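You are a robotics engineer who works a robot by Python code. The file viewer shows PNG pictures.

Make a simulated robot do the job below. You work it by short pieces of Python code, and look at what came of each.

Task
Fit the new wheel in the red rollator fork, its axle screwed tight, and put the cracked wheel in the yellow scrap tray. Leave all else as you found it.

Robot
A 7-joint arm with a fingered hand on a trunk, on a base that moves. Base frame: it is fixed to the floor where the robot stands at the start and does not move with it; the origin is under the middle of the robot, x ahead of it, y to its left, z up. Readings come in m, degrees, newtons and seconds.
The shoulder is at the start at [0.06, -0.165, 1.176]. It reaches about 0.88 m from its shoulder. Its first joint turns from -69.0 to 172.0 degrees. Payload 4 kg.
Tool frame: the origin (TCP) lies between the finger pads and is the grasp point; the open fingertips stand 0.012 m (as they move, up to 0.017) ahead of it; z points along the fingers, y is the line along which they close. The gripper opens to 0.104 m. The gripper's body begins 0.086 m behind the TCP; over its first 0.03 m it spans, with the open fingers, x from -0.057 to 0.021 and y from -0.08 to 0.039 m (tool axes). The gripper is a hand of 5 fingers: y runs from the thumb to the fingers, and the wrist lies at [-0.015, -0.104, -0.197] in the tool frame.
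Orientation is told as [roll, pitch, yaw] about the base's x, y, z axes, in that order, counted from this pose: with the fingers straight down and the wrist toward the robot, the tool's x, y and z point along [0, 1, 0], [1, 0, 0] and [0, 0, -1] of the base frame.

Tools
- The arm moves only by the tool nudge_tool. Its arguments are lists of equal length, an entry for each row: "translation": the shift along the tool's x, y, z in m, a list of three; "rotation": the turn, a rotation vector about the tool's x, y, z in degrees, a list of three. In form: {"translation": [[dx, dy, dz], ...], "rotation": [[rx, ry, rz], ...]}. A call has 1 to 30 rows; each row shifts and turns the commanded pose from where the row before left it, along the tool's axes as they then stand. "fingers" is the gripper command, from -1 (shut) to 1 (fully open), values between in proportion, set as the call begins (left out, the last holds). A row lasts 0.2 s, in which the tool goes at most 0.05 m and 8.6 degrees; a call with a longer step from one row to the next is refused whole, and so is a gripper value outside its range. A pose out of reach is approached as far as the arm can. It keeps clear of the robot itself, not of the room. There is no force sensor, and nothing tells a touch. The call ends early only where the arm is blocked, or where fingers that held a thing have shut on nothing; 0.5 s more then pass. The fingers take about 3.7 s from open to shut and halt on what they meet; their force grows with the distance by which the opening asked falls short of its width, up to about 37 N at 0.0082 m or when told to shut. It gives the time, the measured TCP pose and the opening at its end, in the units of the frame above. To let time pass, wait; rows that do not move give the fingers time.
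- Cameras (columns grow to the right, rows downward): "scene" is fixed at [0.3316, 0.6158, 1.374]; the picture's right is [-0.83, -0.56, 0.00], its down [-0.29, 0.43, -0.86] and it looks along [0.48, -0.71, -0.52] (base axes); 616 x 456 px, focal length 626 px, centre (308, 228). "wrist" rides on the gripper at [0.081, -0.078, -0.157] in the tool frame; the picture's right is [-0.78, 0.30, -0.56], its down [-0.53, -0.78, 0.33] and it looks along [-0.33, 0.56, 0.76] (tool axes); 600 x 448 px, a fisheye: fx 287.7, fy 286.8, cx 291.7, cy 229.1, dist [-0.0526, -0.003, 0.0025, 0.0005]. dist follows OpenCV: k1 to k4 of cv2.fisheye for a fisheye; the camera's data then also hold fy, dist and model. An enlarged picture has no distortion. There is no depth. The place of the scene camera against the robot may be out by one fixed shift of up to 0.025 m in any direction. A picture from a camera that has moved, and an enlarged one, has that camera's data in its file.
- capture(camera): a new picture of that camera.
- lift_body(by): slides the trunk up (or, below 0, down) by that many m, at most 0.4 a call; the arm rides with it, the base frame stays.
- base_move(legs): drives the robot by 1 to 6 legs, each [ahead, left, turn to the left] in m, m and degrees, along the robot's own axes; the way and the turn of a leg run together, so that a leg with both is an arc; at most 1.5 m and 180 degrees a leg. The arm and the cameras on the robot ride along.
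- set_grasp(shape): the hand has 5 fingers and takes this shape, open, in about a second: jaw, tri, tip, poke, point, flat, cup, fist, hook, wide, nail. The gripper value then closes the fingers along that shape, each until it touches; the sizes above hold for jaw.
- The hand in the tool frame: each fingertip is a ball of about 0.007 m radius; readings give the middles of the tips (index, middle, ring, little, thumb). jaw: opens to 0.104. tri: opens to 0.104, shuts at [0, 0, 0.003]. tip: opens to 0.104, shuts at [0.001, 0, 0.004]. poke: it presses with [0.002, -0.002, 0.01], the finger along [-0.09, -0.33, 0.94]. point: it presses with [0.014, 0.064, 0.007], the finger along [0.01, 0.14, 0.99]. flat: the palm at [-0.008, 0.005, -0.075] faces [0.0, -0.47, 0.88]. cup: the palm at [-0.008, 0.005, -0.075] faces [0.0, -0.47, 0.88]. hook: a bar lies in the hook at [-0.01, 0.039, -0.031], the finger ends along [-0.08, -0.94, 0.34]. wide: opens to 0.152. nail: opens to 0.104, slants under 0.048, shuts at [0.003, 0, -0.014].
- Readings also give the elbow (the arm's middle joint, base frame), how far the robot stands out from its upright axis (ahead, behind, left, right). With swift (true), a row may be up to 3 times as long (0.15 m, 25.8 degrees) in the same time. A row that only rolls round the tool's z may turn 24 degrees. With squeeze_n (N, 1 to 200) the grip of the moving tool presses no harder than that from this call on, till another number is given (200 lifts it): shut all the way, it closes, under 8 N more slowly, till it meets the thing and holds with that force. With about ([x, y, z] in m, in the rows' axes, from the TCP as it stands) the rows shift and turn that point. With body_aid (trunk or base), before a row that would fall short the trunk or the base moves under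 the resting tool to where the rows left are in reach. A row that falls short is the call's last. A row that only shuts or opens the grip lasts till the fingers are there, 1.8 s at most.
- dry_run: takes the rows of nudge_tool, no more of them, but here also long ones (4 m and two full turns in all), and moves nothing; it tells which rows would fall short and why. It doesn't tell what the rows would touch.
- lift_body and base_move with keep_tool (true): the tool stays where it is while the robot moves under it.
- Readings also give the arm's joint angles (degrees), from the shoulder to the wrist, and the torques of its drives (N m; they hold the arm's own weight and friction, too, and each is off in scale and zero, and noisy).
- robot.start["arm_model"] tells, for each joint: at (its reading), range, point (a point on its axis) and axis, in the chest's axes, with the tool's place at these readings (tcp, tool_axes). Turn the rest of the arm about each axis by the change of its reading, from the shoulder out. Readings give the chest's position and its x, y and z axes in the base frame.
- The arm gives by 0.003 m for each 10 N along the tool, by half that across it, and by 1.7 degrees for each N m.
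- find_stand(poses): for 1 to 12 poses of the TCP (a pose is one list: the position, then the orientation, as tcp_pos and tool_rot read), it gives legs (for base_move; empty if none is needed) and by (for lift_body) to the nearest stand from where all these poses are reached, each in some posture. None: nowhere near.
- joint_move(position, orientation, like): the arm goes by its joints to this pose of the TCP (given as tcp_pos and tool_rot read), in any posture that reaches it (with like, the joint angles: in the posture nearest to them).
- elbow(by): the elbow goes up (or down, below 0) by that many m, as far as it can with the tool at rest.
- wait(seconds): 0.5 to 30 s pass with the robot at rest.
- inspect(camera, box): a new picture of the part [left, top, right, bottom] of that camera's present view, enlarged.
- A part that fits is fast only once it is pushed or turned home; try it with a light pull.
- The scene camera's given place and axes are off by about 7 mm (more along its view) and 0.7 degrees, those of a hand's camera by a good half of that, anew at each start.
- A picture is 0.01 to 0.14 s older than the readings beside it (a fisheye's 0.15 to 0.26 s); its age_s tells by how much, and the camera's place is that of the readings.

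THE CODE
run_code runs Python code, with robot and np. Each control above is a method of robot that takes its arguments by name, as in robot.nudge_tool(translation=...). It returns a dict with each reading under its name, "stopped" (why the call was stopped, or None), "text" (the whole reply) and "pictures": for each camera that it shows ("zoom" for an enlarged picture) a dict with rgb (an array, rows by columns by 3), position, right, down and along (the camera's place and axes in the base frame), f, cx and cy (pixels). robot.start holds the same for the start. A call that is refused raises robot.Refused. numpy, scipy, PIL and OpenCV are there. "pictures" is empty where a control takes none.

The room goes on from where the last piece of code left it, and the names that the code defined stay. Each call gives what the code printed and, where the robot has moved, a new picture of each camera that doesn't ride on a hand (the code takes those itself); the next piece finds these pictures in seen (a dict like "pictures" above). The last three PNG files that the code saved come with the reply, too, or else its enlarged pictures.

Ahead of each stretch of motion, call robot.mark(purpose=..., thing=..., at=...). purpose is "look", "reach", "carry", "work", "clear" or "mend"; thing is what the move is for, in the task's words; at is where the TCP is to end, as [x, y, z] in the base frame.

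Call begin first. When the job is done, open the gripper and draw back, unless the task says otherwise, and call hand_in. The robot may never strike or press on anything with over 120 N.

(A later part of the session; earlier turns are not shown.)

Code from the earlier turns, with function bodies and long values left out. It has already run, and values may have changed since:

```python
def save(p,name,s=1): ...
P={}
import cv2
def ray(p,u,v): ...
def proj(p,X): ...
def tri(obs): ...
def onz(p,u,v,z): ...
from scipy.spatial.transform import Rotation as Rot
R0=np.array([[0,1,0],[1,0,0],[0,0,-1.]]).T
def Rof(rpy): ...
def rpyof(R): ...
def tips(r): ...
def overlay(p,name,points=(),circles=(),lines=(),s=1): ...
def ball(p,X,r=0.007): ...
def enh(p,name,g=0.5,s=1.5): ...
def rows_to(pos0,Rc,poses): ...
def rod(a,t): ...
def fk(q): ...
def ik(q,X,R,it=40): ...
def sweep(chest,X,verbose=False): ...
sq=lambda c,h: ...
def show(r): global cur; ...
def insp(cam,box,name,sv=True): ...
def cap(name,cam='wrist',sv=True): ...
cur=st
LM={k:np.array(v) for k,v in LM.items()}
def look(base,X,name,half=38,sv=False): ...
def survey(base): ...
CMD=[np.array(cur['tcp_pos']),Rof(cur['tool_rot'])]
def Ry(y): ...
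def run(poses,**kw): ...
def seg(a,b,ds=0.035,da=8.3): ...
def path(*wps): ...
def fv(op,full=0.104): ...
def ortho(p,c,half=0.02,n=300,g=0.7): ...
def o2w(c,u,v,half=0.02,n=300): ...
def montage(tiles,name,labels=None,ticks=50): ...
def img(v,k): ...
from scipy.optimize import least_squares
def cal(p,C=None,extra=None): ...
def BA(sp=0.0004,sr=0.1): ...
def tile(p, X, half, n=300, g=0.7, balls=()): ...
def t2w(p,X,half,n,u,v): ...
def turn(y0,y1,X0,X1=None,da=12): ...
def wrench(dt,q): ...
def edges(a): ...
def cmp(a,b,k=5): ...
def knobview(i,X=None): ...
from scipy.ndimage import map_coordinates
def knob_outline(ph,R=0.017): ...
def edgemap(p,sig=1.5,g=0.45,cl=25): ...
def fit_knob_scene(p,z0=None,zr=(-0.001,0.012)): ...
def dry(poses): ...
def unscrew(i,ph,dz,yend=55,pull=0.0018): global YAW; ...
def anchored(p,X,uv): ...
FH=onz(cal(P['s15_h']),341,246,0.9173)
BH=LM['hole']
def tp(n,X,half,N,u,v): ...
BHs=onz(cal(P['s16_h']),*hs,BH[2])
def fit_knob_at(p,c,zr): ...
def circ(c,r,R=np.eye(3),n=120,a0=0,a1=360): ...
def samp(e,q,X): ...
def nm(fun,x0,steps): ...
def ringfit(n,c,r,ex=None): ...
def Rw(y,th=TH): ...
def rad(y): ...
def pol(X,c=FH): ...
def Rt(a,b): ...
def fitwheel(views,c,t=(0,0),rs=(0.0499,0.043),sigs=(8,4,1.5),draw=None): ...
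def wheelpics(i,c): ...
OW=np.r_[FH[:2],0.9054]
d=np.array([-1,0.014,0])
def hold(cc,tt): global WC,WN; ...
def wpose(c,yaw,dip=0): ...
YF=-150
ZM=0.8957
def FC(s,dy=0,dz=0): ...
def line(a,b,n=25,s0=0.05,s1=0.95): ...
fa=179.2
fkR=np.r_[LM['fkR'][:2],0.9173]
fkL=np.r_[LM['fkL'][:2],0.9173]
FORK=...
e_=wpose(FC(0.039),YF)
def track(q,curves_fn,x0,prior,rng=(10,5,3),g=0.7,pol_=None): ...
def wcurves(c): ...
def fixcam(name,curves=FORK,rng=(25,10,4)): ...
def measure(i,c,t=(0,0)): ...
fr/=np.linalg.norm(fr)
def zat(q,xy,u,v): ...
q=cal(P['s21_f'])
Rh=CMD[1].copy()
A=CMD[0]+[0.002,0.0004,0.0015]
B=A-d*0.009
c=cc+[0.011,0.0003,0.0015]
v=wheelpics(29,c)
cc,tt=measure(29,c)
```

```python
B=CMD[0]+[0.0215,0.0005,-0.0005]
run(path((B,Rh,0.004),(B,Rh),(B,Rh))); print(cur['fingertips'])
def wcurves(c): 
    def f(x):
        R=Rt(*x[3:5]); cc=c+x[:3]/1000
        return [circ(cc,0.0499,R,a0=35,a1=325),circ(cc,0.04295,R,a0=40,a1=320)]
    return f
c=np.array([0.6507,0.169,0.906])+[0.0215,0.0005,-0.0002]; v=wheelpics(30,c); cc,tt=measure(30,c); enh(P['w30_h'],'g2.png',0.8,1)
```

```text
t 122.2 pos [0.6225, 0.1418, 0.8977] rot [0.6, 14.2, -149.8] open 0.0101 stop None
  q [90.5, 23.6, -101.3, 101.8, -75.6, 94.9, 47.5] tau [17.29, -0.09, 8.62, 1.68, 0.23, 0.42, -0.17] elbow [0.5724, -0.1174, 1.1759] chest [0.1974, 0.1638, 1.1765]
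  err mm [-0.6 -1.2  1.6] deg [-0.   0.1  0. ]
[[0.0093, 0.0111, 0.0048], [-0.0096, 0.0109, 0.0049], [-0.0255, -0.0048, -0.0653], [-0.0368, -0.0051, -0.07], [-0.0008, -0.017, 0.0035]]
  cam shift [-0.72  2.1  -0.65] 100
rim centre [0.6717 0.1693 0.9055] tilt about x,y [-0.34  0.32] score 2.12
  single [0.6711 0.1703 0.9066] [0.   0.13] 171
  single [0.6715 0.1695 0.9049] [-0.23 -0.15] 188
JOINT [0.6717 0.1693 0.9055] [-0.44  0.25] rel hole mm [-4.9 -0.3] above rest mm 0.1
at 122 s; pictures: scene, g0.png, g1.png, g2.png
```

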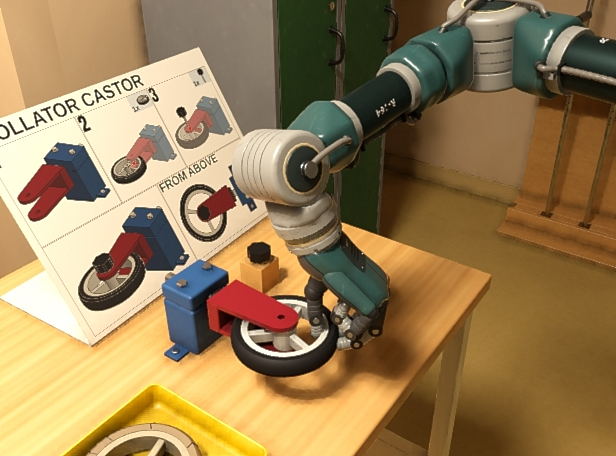

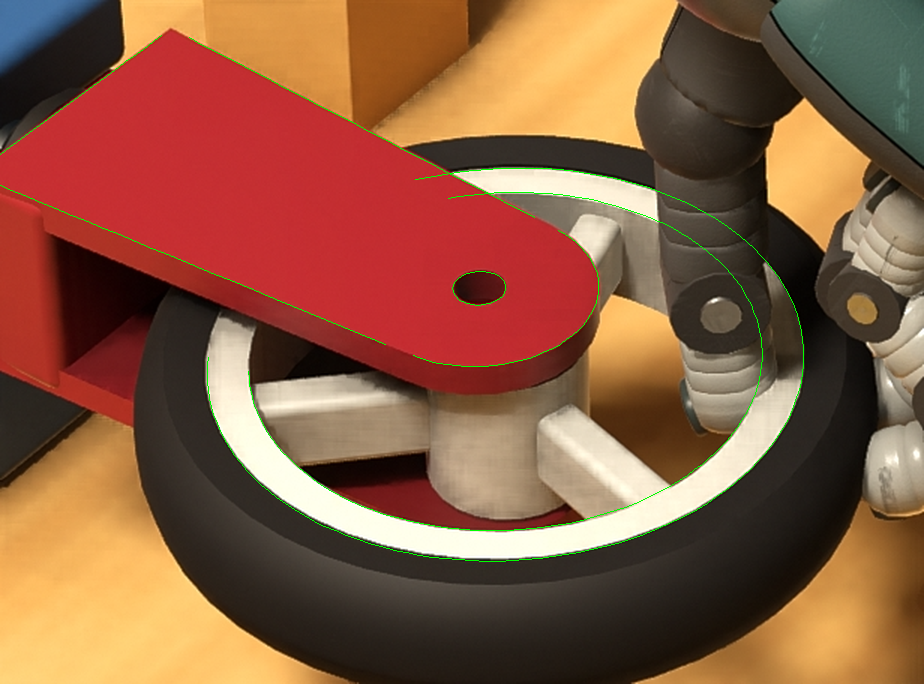

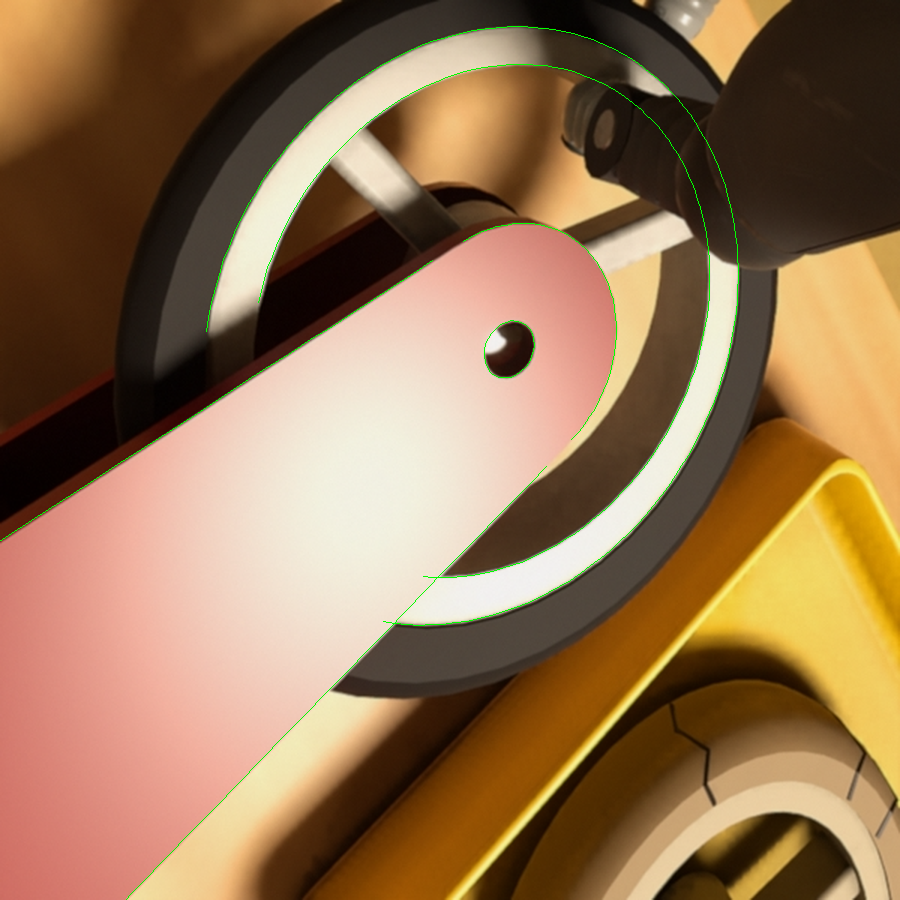

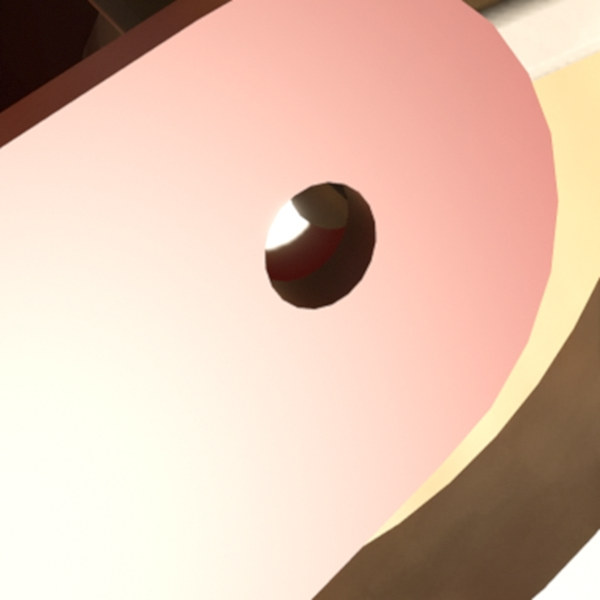

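```python
def flatfit(name,c0=None):
    c=np.r_[FH[:2],0.9054] if c0 is None else c0; q=cal(P[name])
    x,res,n=track(q,lambda x:[circ(c+np.r_[x,0]/1000,0.04295,a0=40,a1=300)],np.zeros(2),np.ones(2)*5,(8,4,2)); return ((c[:2]-FH[:2])*1000+x).round(2),n
print('old wheel on its axle',flatfit('s0a'),flatfit('s0e'))
B=CMD[0]+[0.0048,0.0002,-0.0004]
run(path((B,Rh,0.002),(B,Rh),(B,Rh))); print(cur['fingertips'])
c=np.r_[FH[:2],0.9055]; v=wheelpics(31,c); cc,tt=measure(31,c); enh(P['w31_h'],'g2.png',0.6,1); print(flatfit('s31_g'))
```

```text
old wheel on its axle (array([ 0.13, -0.06]), 109) (array([-0.11,  0.05]), 110)
t 123.4 pos [0.6271, 0.1441, 0.8963] rot [0.6, 14.2, -149.8] open 0.0102 stop None
  q [90.4, 23.2, -101.2, 100.6, -75.6, 95.1, 46.7] tau [18.22, 0.8, 8.25, 1.4, 0.25, 0.37, -0.22] elbow [0.5734, -0.1162, 1.1762] chest [0.1975, 0.1638, 1.1765]
  err mm [-0.8  0.9  0.6] deg [-0.   0.1  0. ]
[[0.0093, 0.0111, 0.0048], [-0.0106, 0.0109, 0.0047], [-0.0255, -0.0048, -0.0653], [-0.0368, -0.0051, -0.07], [-0.0008, -0.0172, 0.0035]]
  cam shift [-1.26  2.27 -0.46] 102
rim centre [0.6758 0.1719 0.9056] tilt about x,y [-0.08 -0.27] score 2.09
  single [0.6754 0.1726 0.9064] [ 0.29 -0.38] 169
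  single [0.6755 0.1722 0.9052] [-0.28 -0.96] 196
JOINT [0.6758 0.1719 0.9055] [-0.16 -0.23] rel hole mm [-0.8  2.3] above rest mm 0.1
(array([-0.89,  2.31]), 94)
at 123 s; pictures: scene, g0.png, g1.png, g2.png
```

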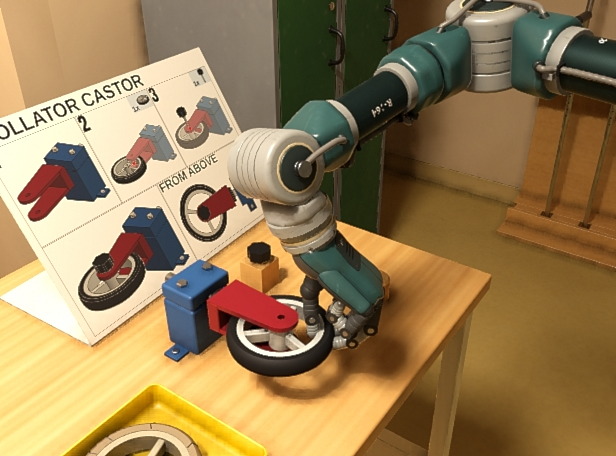

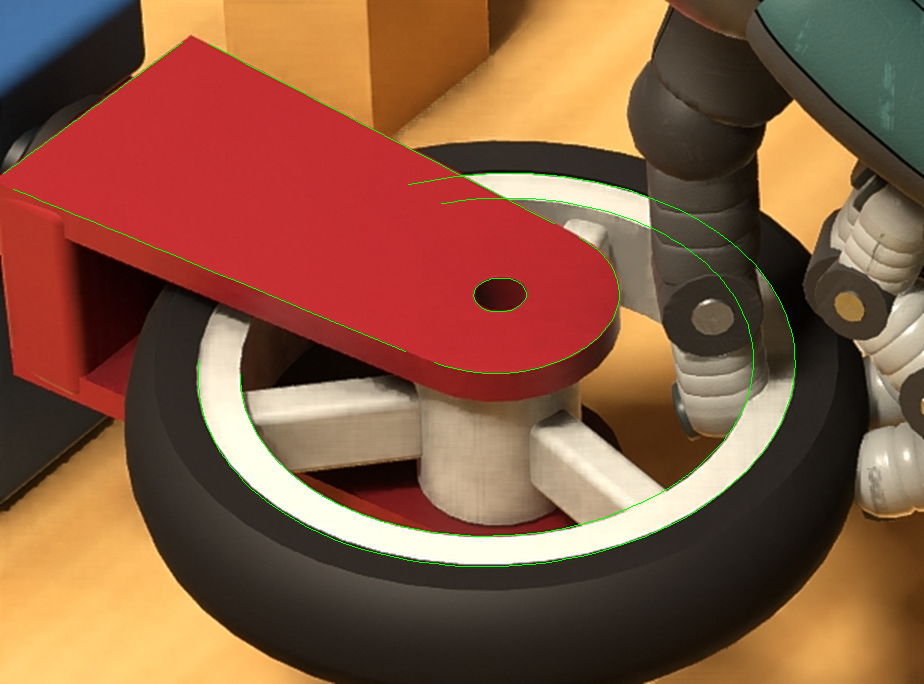

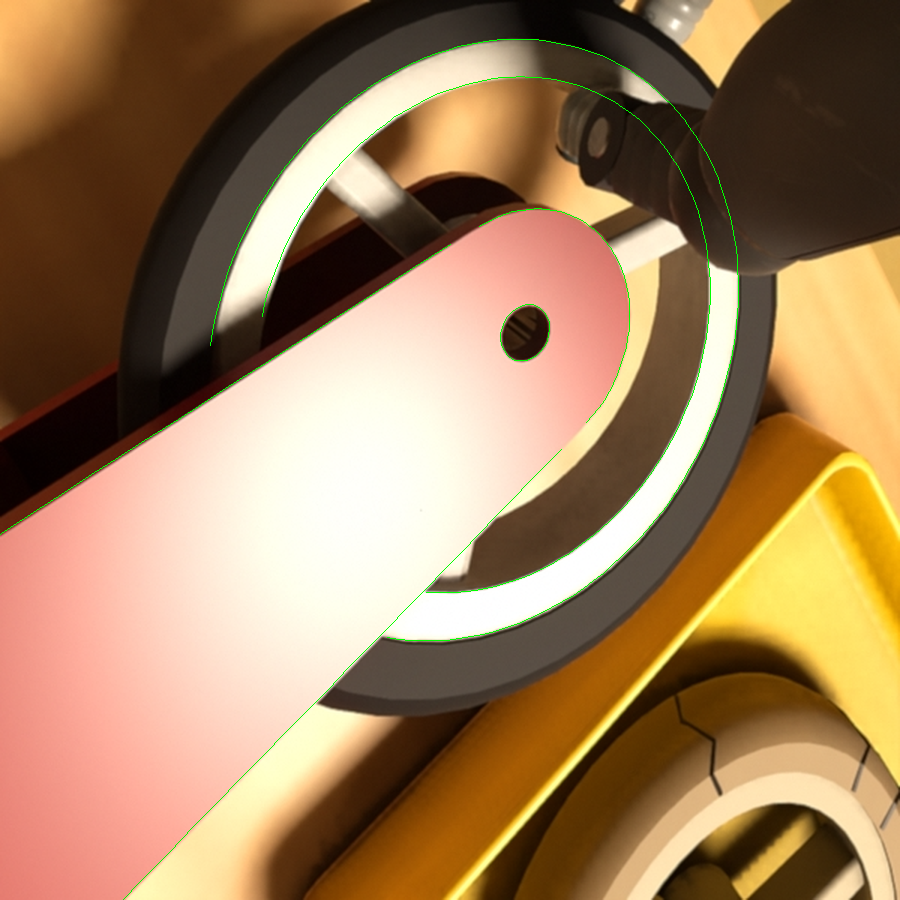

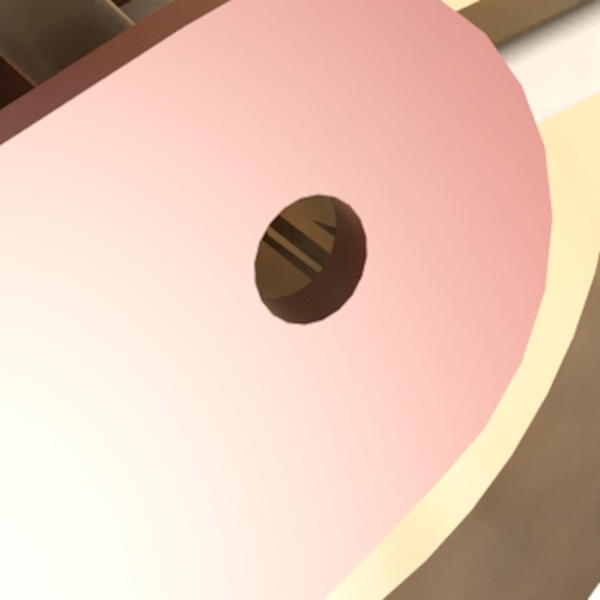

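```python
B=CMD[0]+[0.0006,-0.0016,-0.0002]
run(path((B,Rh,0.001),(B,Rh),(B,Rh))); print(cur['fingertips'])
c=np.r_[FH[:2],0.9055]; v=wheelpics(32,c); cc,tt=measure(32,c); print(flatfit('s32_g'))
```

```text
t 124.3 pos [0.6276, 0.1415, 0.895] rot [0.6, 14.2, -149.8] open 0.0107 stop None
  q [90.4, 23.5, -101.3, 100.8, -75.8, 95.1, 46.6] tau [18.52, -0.11, 8.61, 1.1, 0.4, 0.46, -0.29] elbow [0.5774, -0.1179, 1.1754] chest [0.1974, 0.1638, 1.1765]
  err mm [-0.9 -0.1 -0.5] deg [-0.   0.1  0. ]
[[0.0093, 0.0111, 0.0048], [-0.0088, 0.011, 0.0033], [-0.0255, -0.0048, -0.0653], [-0.0368, -0.0051, -0.07], [0.0016, -0.0169, 0.0031]]
  cam shift [-1.01  2.9   0.02] 97
rim centre [0.6769 0.1678 0.9058] tilt about x,y [-1.27 -2.12] score 2.12
  single [0.676  0.169  0.9072] [-0.79 -2.18] 184
  single [0.6767 0.1682 0.905 ] [-1.17 -2.45] 193
JOINT [0.6769 0.1678 0.9058] [-1.35 -2.1 ] rel hole mm [ 0.3 -1.8] above rest mm 0.4
(array([-0.9 , -1.21]), 58)
at 124 s; pictures: scene, g0.png, g1.png
```

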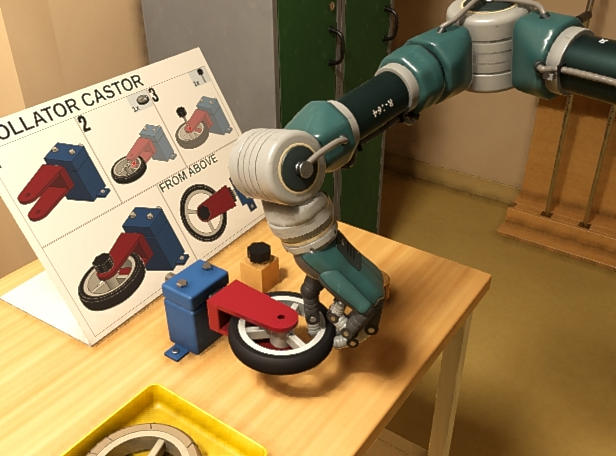

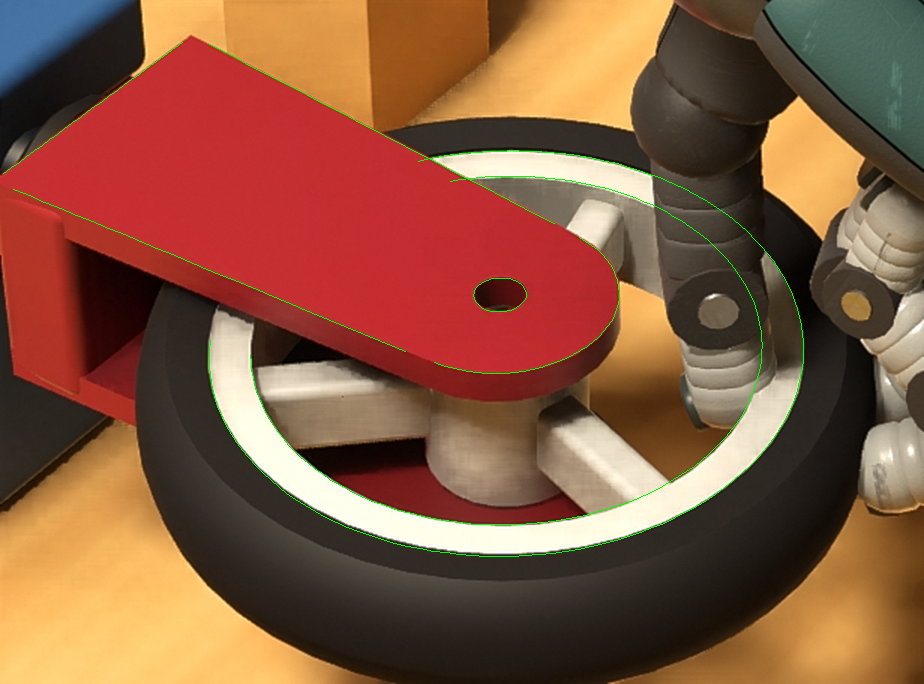

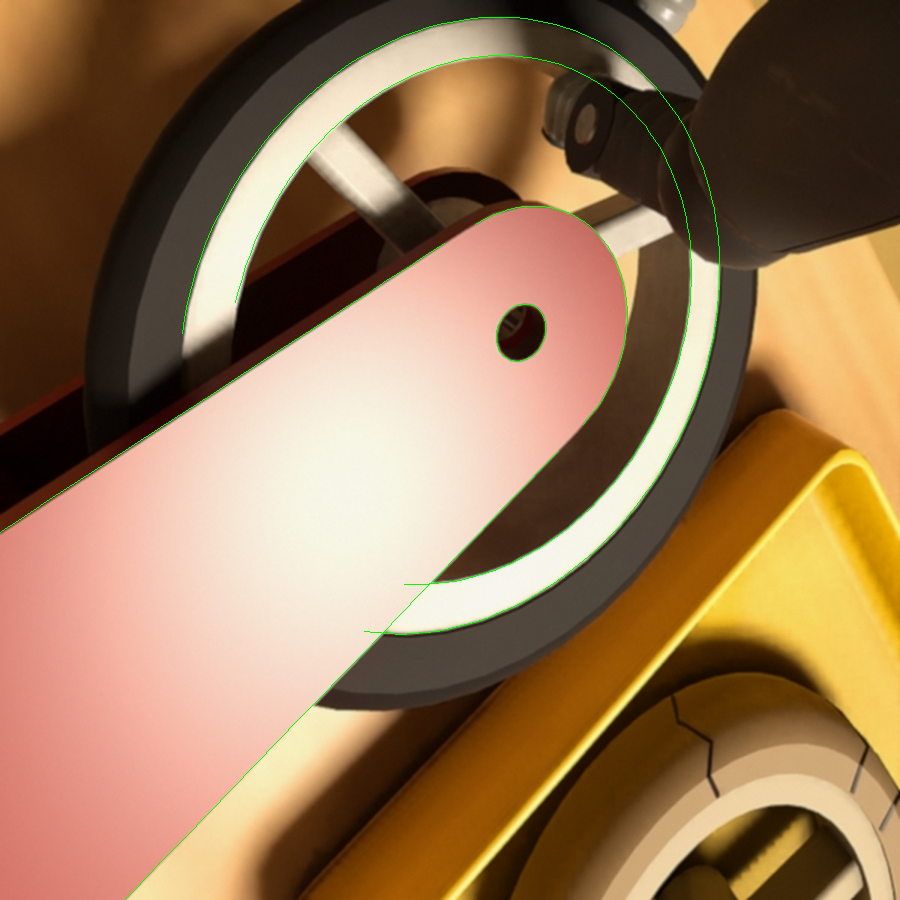

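```python
B=CMD[0]+[-0.0002,0.0006,0.0004]
run(path((B,Rh,0.001),(B,Rh),(B,Rh))); print(cur['fingertips'])
c=np.r_[FH[:2],0.9055]; v=wheelpics(33,c); cc,tt=measure(33,c); print(flatfit('s33_g'))
n=Rt(*tt)[:,2]; print('hub foot rel hole',((cc-0.0252*n-FH)*1000).round(1)[:2])
```

```text
t 125.0 pos [0.6278, 0.142, 0.8953] rot [0.6, 14.2, -149.8] open 0.0112 stop None
  q [90.4, 23.4, -101.3, 100.7, -75.7, 95.1, 46.6] tau [17.55, -0.4, 8.06, 1.47, 0.33, 0.34, -0.18] elbow [0.5774, -0.1179, 1.1754] chest [0.1975, 0.1637, 1.1765]
  err mm [-0.5 -0.2 -0.6] deg [-0.   0.1  0. ]
[[0.0093, 0.0111, 0.0048], [-0.0088, 0.011, 0.0033], [-0.0255, -0.0048, -0.0653], [-0.0368, -0.0051, -0.07], [0.0002, -0.0169, 0.0033]]
  cam shift [-0.99  2.94  0.14] 95
rim centre [0.6774 0.1691 0.9032] tilt about x,y [ 1.41 -0.84] score 1.73
  single [0.6827 0.1625 0.8957] [ 0.99 -1.5 ] 153
  single [0.6766 0.1696 0.9052] [-2.2  -2.77] 192
JOINT [0.6768 0.1692 0.9063] [-2.82 -2.6 ] rel hole mm [ 0.2 -0.4] above rest mm 0.9
(array([-1.34,  0.6 ]), 51)
hub foot rel hole [ 1.3 -1.7]
at 125 s; pictures: scene, g0.png, g1.png
```

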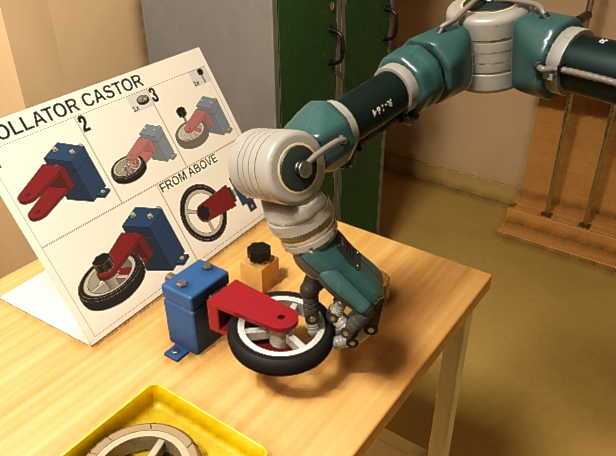

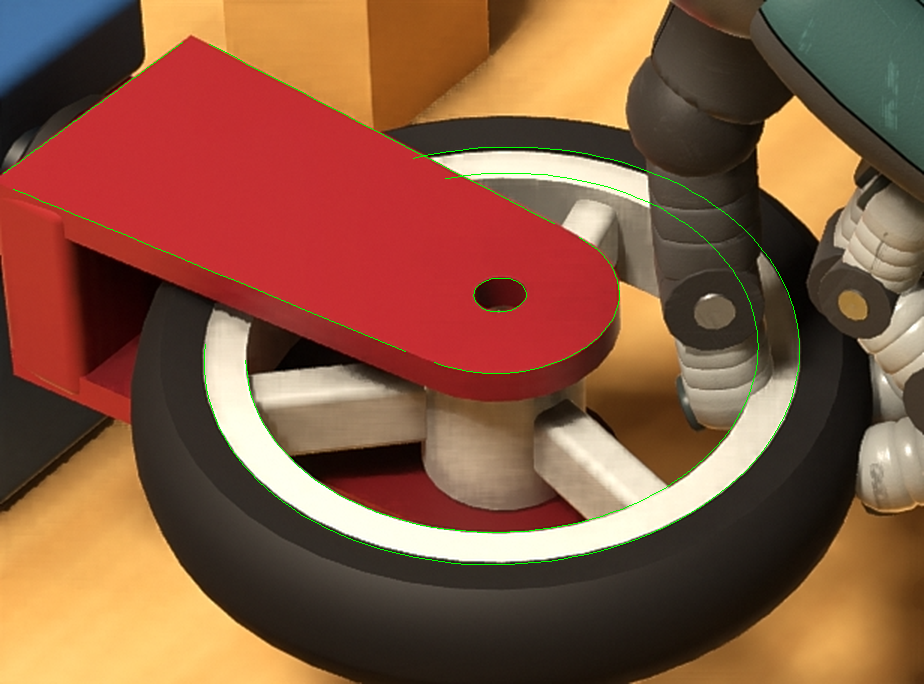

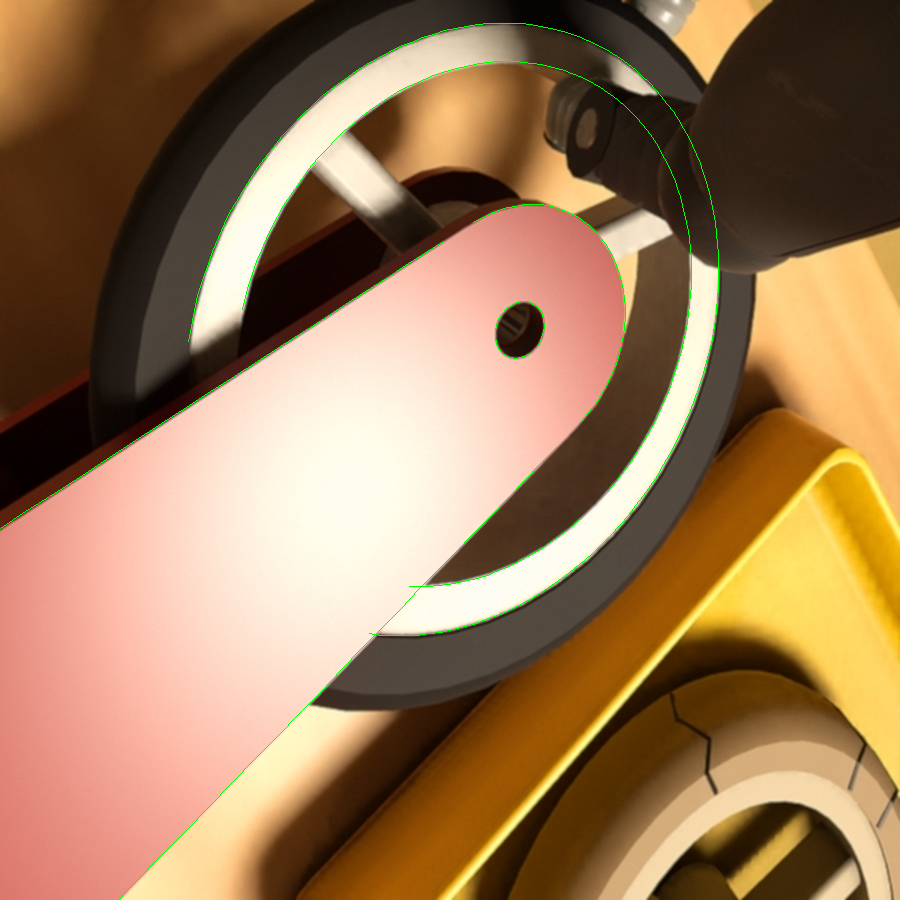

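```python
B=CMD[0]+[0,0,0.001]
run(path((B,Rh,0.001),(B,Rh),(B,Rh))); print(cur['fingertips'])
c=np.r_[FH[:2],0.9057]; v=wheelpics(34,c); cc,tt=measure(34,c,(-1,-1)); print(flatfit('s34_g'))
n=Rt(*tt)[:,2]; print('hub foot rel hole',((cc-0.0252*n-FH)*1000).round(1)[:2])
```

```text
t 125.9 pos [0.6281, 0.143, 0.8968] rot [0.7, 14.2, -149.8] open 0.0113 stop None
  q [90.4, 23.4, -101.2, 100.8, -75.7, 95.1, 46.8] tau [17.35, 0.22, 7.73, 2.29, 0.5, 0.4, -0.34] elbow [0.5774, -0.1179, 1.1754] chest [0.1977, 0.1637, 1.1765]
  err mm [-0.2  0.8 -0.1] deg [-0.1  0.   0. ]
[[0.0093, 0.0111, 0.0048], [-0.0088, 0.011, 0.0033], [-0.0255, -0.0048, -0.0653], [-0.0368, -0.0051, -0.07], [0.0002, -0.0169, 0.0033]]
  cam shift [-1.14  2.36 -1.18] 99
rim centre [0.6764 0.1695 0.906 ] tilt about x,y [-2.46 -2.15] score 2.11
  single [0.6756 0.1707 0.9074] [-1.91 -2.29] 182
  single [0.6762 0.17   0.905 ] [-2.29 -2.49] 197
JOINT [0.6764 0.1696 0.906 ] [-2.52 -2.16] rel hole mm [-0.2 -0.1] above rest mm 0.6
(array([-1.71,  0.93]), 55)
hub foot rel hole [ 0.8 -1.2]
at 126 s; pictures: scene, g0.png, g1.png
```

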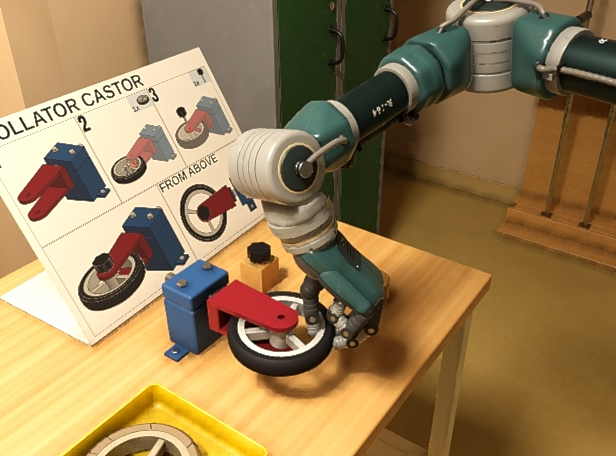

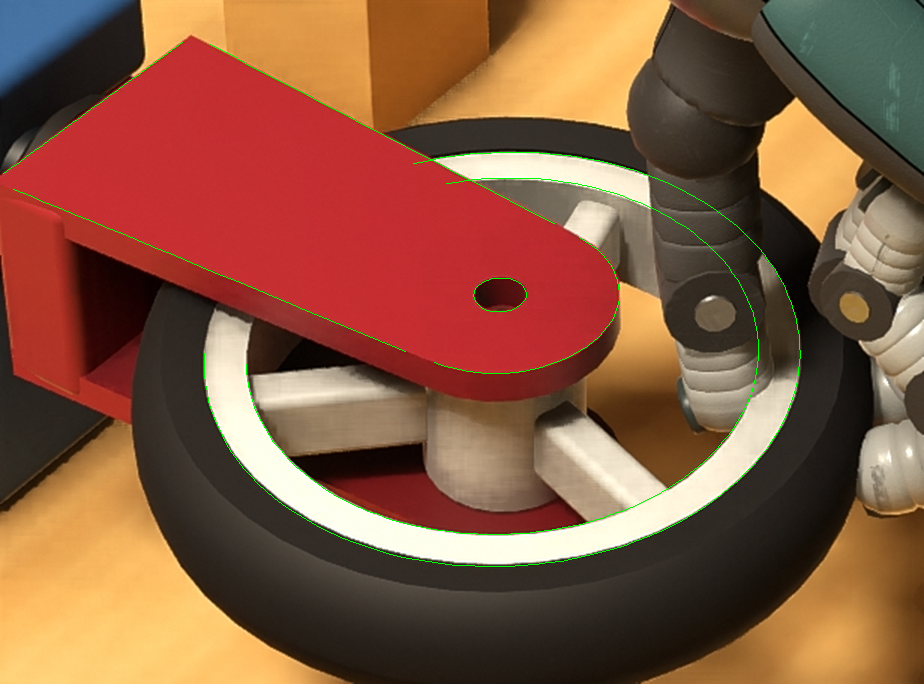

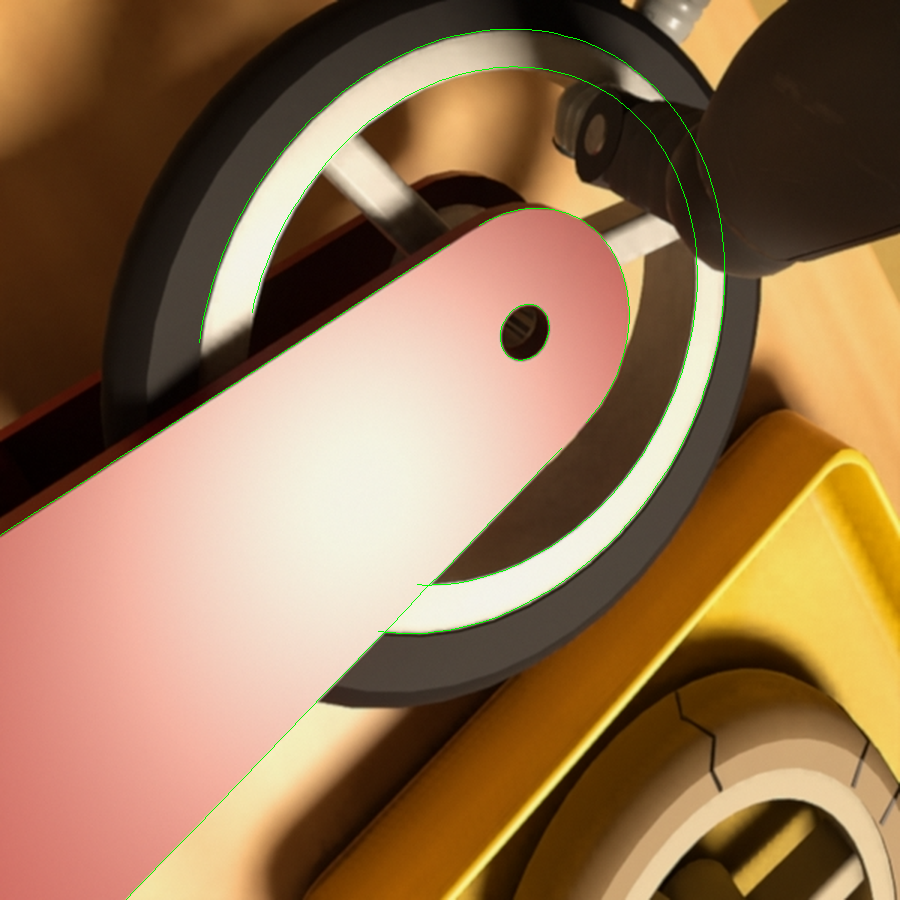

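```python
B=CMD[0]+[-0.0005,0.0005,0.0006]
run(path((B,Rh,0.001),(B,Rh),(B,Rh))); print(cur['fingertips'])
c=np.r_[FH[:2],0.906]; v=wheelpics(35,c); cc,tt=measure(35,c,(-2,-1.5))
n=Rt(*tt)[:,2]; foot=((cc-0.0252*n-FH)*1000).round(1)[:2]; print('hub foot rel hole',foot)
```

```text
t 126.6 pos [0.6289, 0.1426, 0.8971] rot [0.5, 14.1, -149.7] open 0.0112 stop None
  q [90.4, 23.2, -101.2, 100.7, -75.5, 95.2, 46.8] tau [18.23, -0.55, 8.78, 1.36, 0.29, 0.42, -0.29] elbow [0.5753, -0.1167, 1.1783] chest [0.1975, 0.1637, 1.1765]
  err mm [ 1.1 -0.1 -0.4] deg [0.  0.2 0.2]
[[0.0093, 0.0111, 0.0048], [-0.0088, 0.011, 0.0033], [-0.0255, -0.0048, -0.0653], [-0.0368, -0.0051, -0.07], [0.0002, -0.0169, 0.0033]]
  cam shift [-1.69  3.38 -1.23] 90
rim centre [0.676  0.1703 0.9061] tilt about x,y [-2.87 -1.63] score 2.12
  single [0.6752 0.1713 0.9072] [-2.36 -1.76] 179
  single [0.6757 0.1707 0.9053] [-2.76 -1.97] 197
JOINT [0.6759 0.1704 0.9061] [-2.93 -1.67] rel hole mm [-0.7  0.7] above rest mm 0.7
hub foot rel hole [ 0.  -0.6]
at 127 s; pictures: scene, g0.png, g1.png
```

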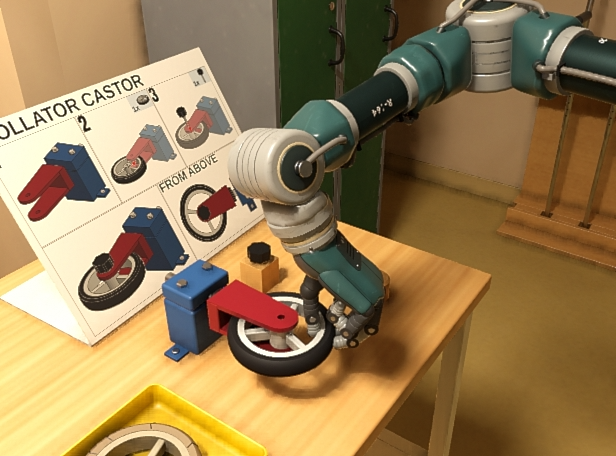

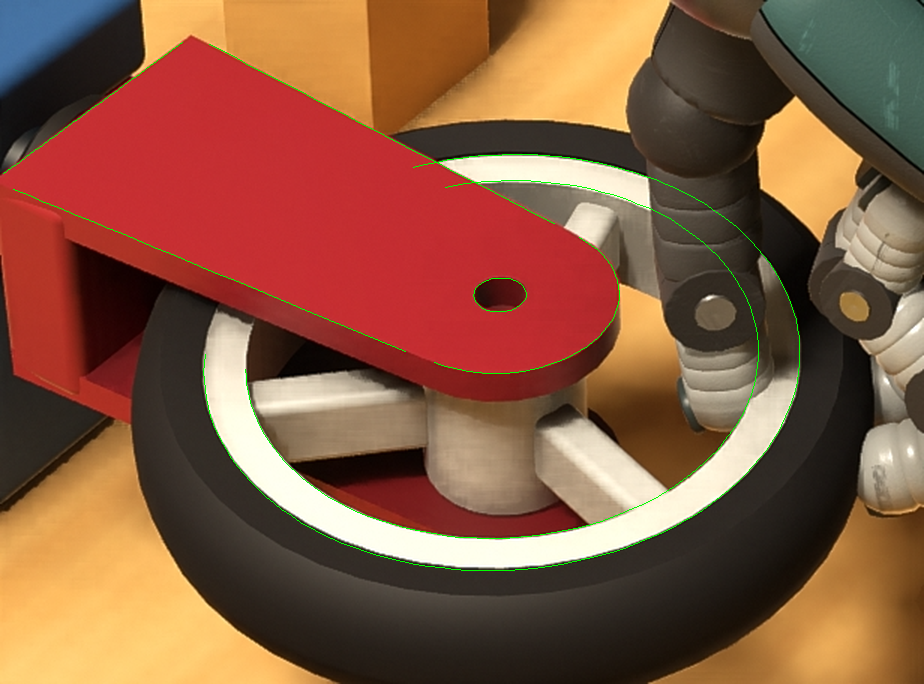

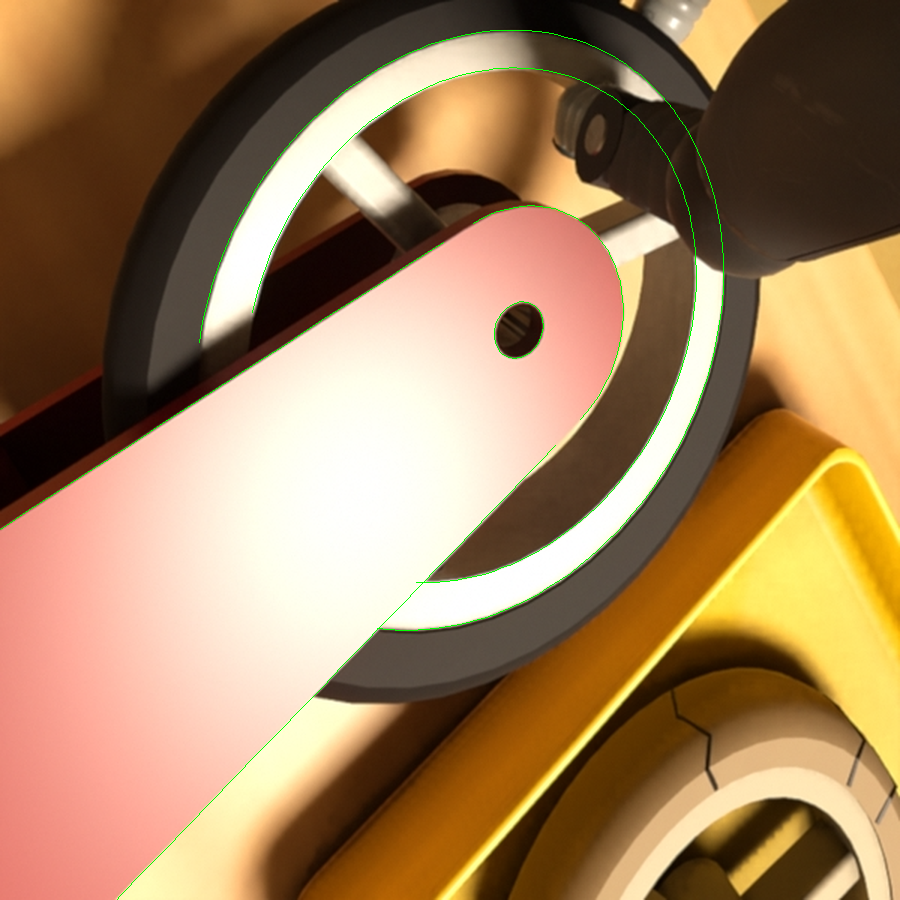

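```python
robot.mark(purpose='clear',thing='new wheel',at=(CMD[0]+[0,0,0.045]).tolist())
run([tuple(CMD)],fingers=fv(0.025)); print(cur['fingertips'])
c=np.r_[FH[:2],0.9055]; v=wheelpics(36,c); cc,tt=measure(36,c,(0,0)); print(flatfit('s36_g'))
```

```text
t 128.1 pos [0.6287, 0.1429, 0.8971] rot [0.5, 14.1, -149.8] open 0.0241 stop None
  q [90.4, 23.2, -101.1, 100.7, -75.4, 95.2, 46.8] tau [17.39, 0.06, 7.64, 1.28, 0.42, 0.49, -0.25] elbow [0.5753, -0.1167, 1.1783] chest [0.1973, 0.1638, 1.1765]
  err mm [ 0.9  0.2 -0.4] deg [0.  0.2 0.1]
[[0.0081, 0.0197, 0.0042], [-0.0093, 0.0204, 0.004], [-0.0247, -0.0068, -0.0567], [-0.0361, -0.0081, -0.0626], [0.0, -0.0213, 0.0029]]
  cam shift [-1.56  3.27 -1.03] 101
rim centre [0.6765 0.1705 0.9054] tilt about x,y [-0.19  0.18] score 2.2
  single [0.6759 0.1713 0.9064] [0.06 0.17] 180
  single [0.6764 0.1708 0.9049] [-0.31 -0.12] 203
JOINT [0.6765 0.1706 0.9055] [-0.34  0.12] rel hole mm [-0.1  0.9] above rest mm 0.1
(array([-0.18,  0.99]), 101)
at 128 s; pictures: scene, g0.png, g1.png
```

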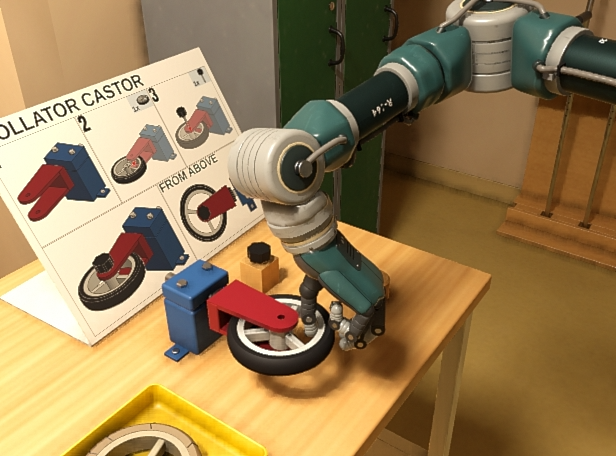

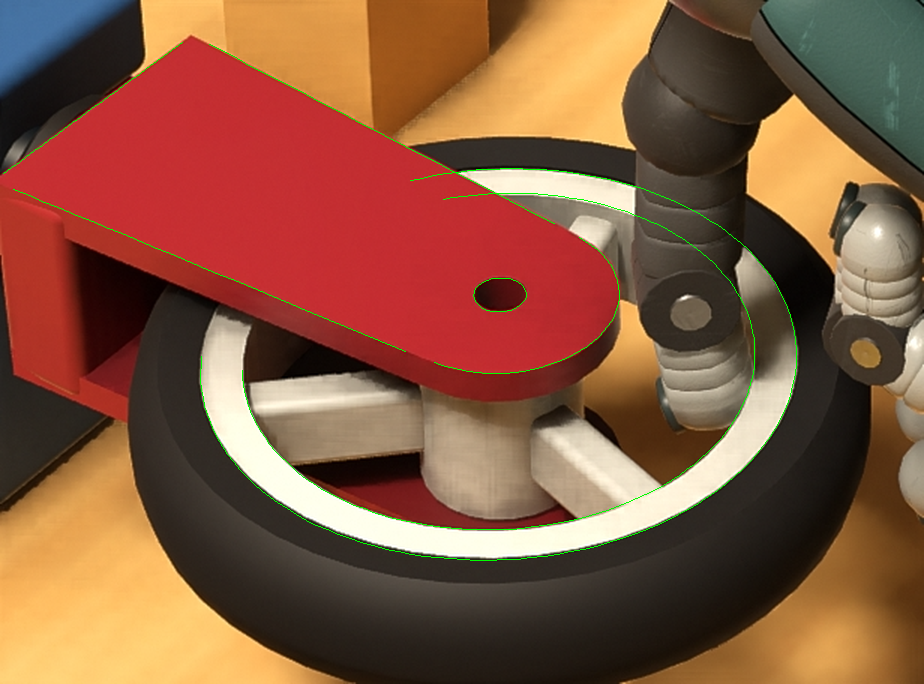

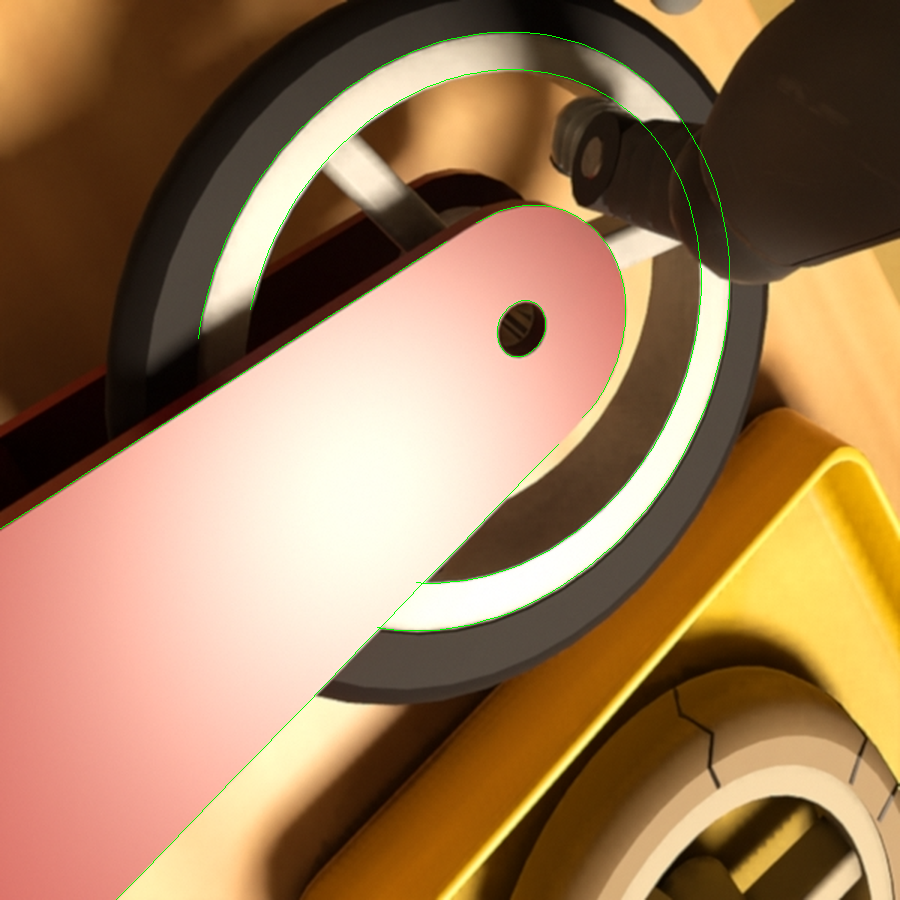

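```python
run(path((CMD[0]+0.0007*rad(YF)+[0,0,0.018],Rh,0.006),(CMD[0]+0.001*rad(YF)+[0,0,0.045],Rh,0.015)))
KB=np.r_[BHs[:2]+[-0.0005,-0.0003],0.881]; YB=31
robot.mark(purpose='reach',thing='axle',at=KB.tolist())
pre=(KB+[0,0,0.022],Ry(YB))
run(path((np.array([0.68,0.105,0.965]),Rw(-100,10)),(np.array([0.79,0.05,0.96]),Rw(-5,2)),(KB+[0,0,0.045],Ry(YB-3)),pre+(0.012,),pre),fingers=fv(0.05))
cap('s37','scene',False); cap('w37',sv=False); look('s37',OW,'s37_g',50); print(flatfit('s37_g'))
KT=np.r_[BHs[:2],BH[2]+0.0197]
look('s37',KT,'s37_k',38,True); look('w37',KT,'w37_k',55,True); survey('w37')
print(fit_knob_at(P['s37_k'],BHs,(0.012,0.03)))
montage([[ortho(cal(P['w37_k']),KT,0.025,300,0.5)]+[ortho(cal(P[img('w37',k)]),LM[k],0.025,300) for k in ('boltR','boltL','fkR')]],'m1.png')
```

```text
t 129.9 pos [0.6257, 0.142, 0.9406] rot [0.5, 14.1, -149.8] open 0.0243 stop None
  q [94.1, 24.0, -98.2, 102.0, -71.3, 98.8, 47.7] tau [16.03, -0.9, 7.34, 0.6, 0.2, 0.39, -0.33] elbow [0.5698, -0.1219, 1.1966] chest [0.1972, 0.1637, 1.1765]
  err mm [-1.2 -0.2 -1.9] deg [0.  0.2 0.1]
t 135.5 pos [0.8159, 0.0384, 0.9014] rot [0.2, 0.0, 31.0] open 0.0481 stop None
  q [100.9, 44.3, -119.0, 93.1, -98.7, 33.4, -155.2] tau [18.83, -0.12, 8.71, 0.53, -0.13, -0.75, -0.25] elbow [0.5072, -0.225, 1.2163] chest [0.1985, 0.1619, 1.1774]
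  err mm [ 0.6  1.  -1.6] deg [ 0.2  0.1 -0. ]
(array([-0.16,  0.98]), 116)
(array([31.46, 19.7 ,  0.73]), np.float64(2.87))
at 135 s; pictures: scene, s37_k.png, w37_k.png, m1.png
```

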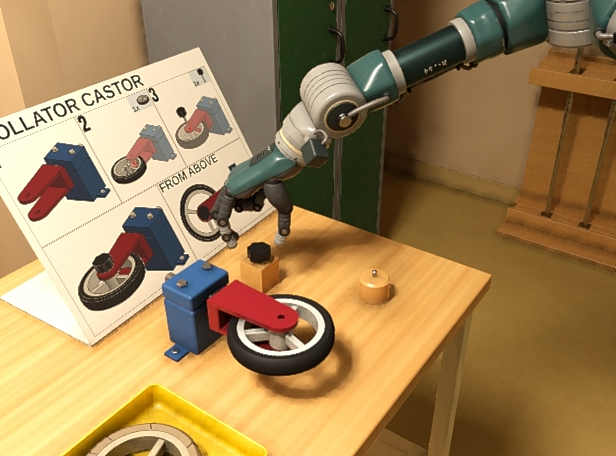

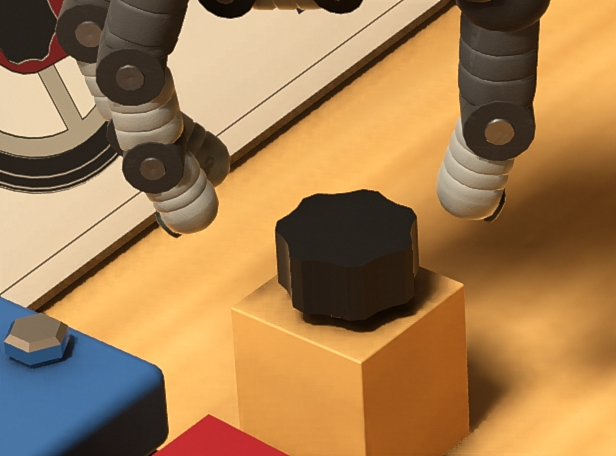

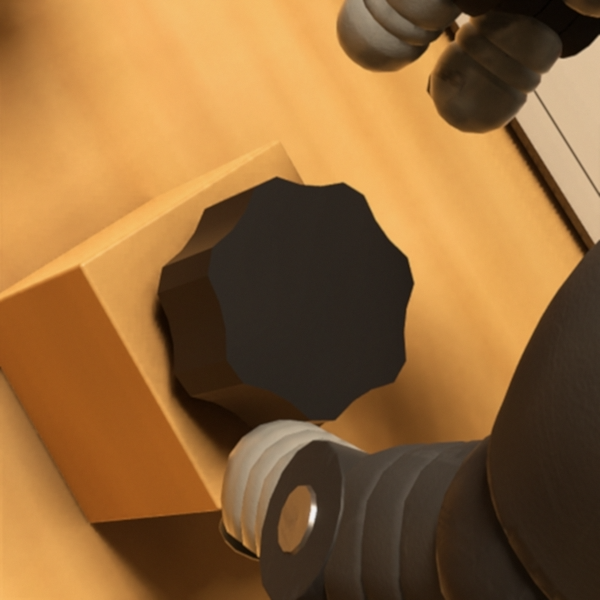

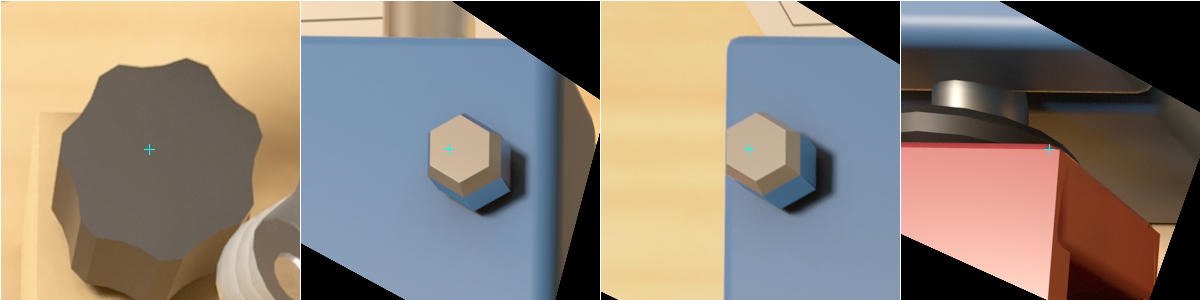

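```python
WN_=[n for n in P if n[0]=='w' and n[1:].isdigit()]
mp=np.mean([Rof(P[n]['rot']).T@(cal(P[n])['position']-P[n]['tcp']) for n in WN_],0)
mR=Rot.from_matrix([Rof(P[n]['rot']).T@np.stack([cal(P[n])[k] for k in ('right','down','along')],1) for n in WN_]).mean().as_matrix()
def intool(name):
    q=dict(P[name]); q['position']=R0@mp; q['right'],q['down'],q['along']=(R0@mR).T; return q   # frame: TCP at origin, yaw 0
def knob_in_hand(name,z):
    q=intool(name); e=edgemap(P[name],2)
    sc=lambda x:-samp(e,q,np.array([x[1]/1000,x[2]/1000,z])+knob_outline(x[0])).mean()
    best=min(([ph,a,b] for ph in np.arange(-25,26,5) for a in np.arange(-6,6.1,0.75) for b in np.arange(-6,6.1,0.75)),key=sc)
    x,s=nm(sc,best,[1,.3,.3]); return x.round(2),round(s,2)
print('phase, tool y, tool x:',[knob_in_hand(n,0.009) for n in ('w12_k','w13_k','w15_k','w16_k')])
print(knob_in_hand('w37_k',KT[2]-0.902))
```

```text
phase, tool y, tool x: [(array([-0.32, -1.87,  1.67]), np.float64(2.23)), (array([-1.81, -1.8 ,  0.94]), np.float64(2.26)), (array([-0.4 , -1.69,  1.04]), np.float64(2.55)), (array([ 0.94, -1.72,  0.63]), np.float64(2.46))]
(array([ 0.43, -3.74, -1.06]), np.float64(2.61))
at 135 s; pictures: none, as the robot has not moved
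```

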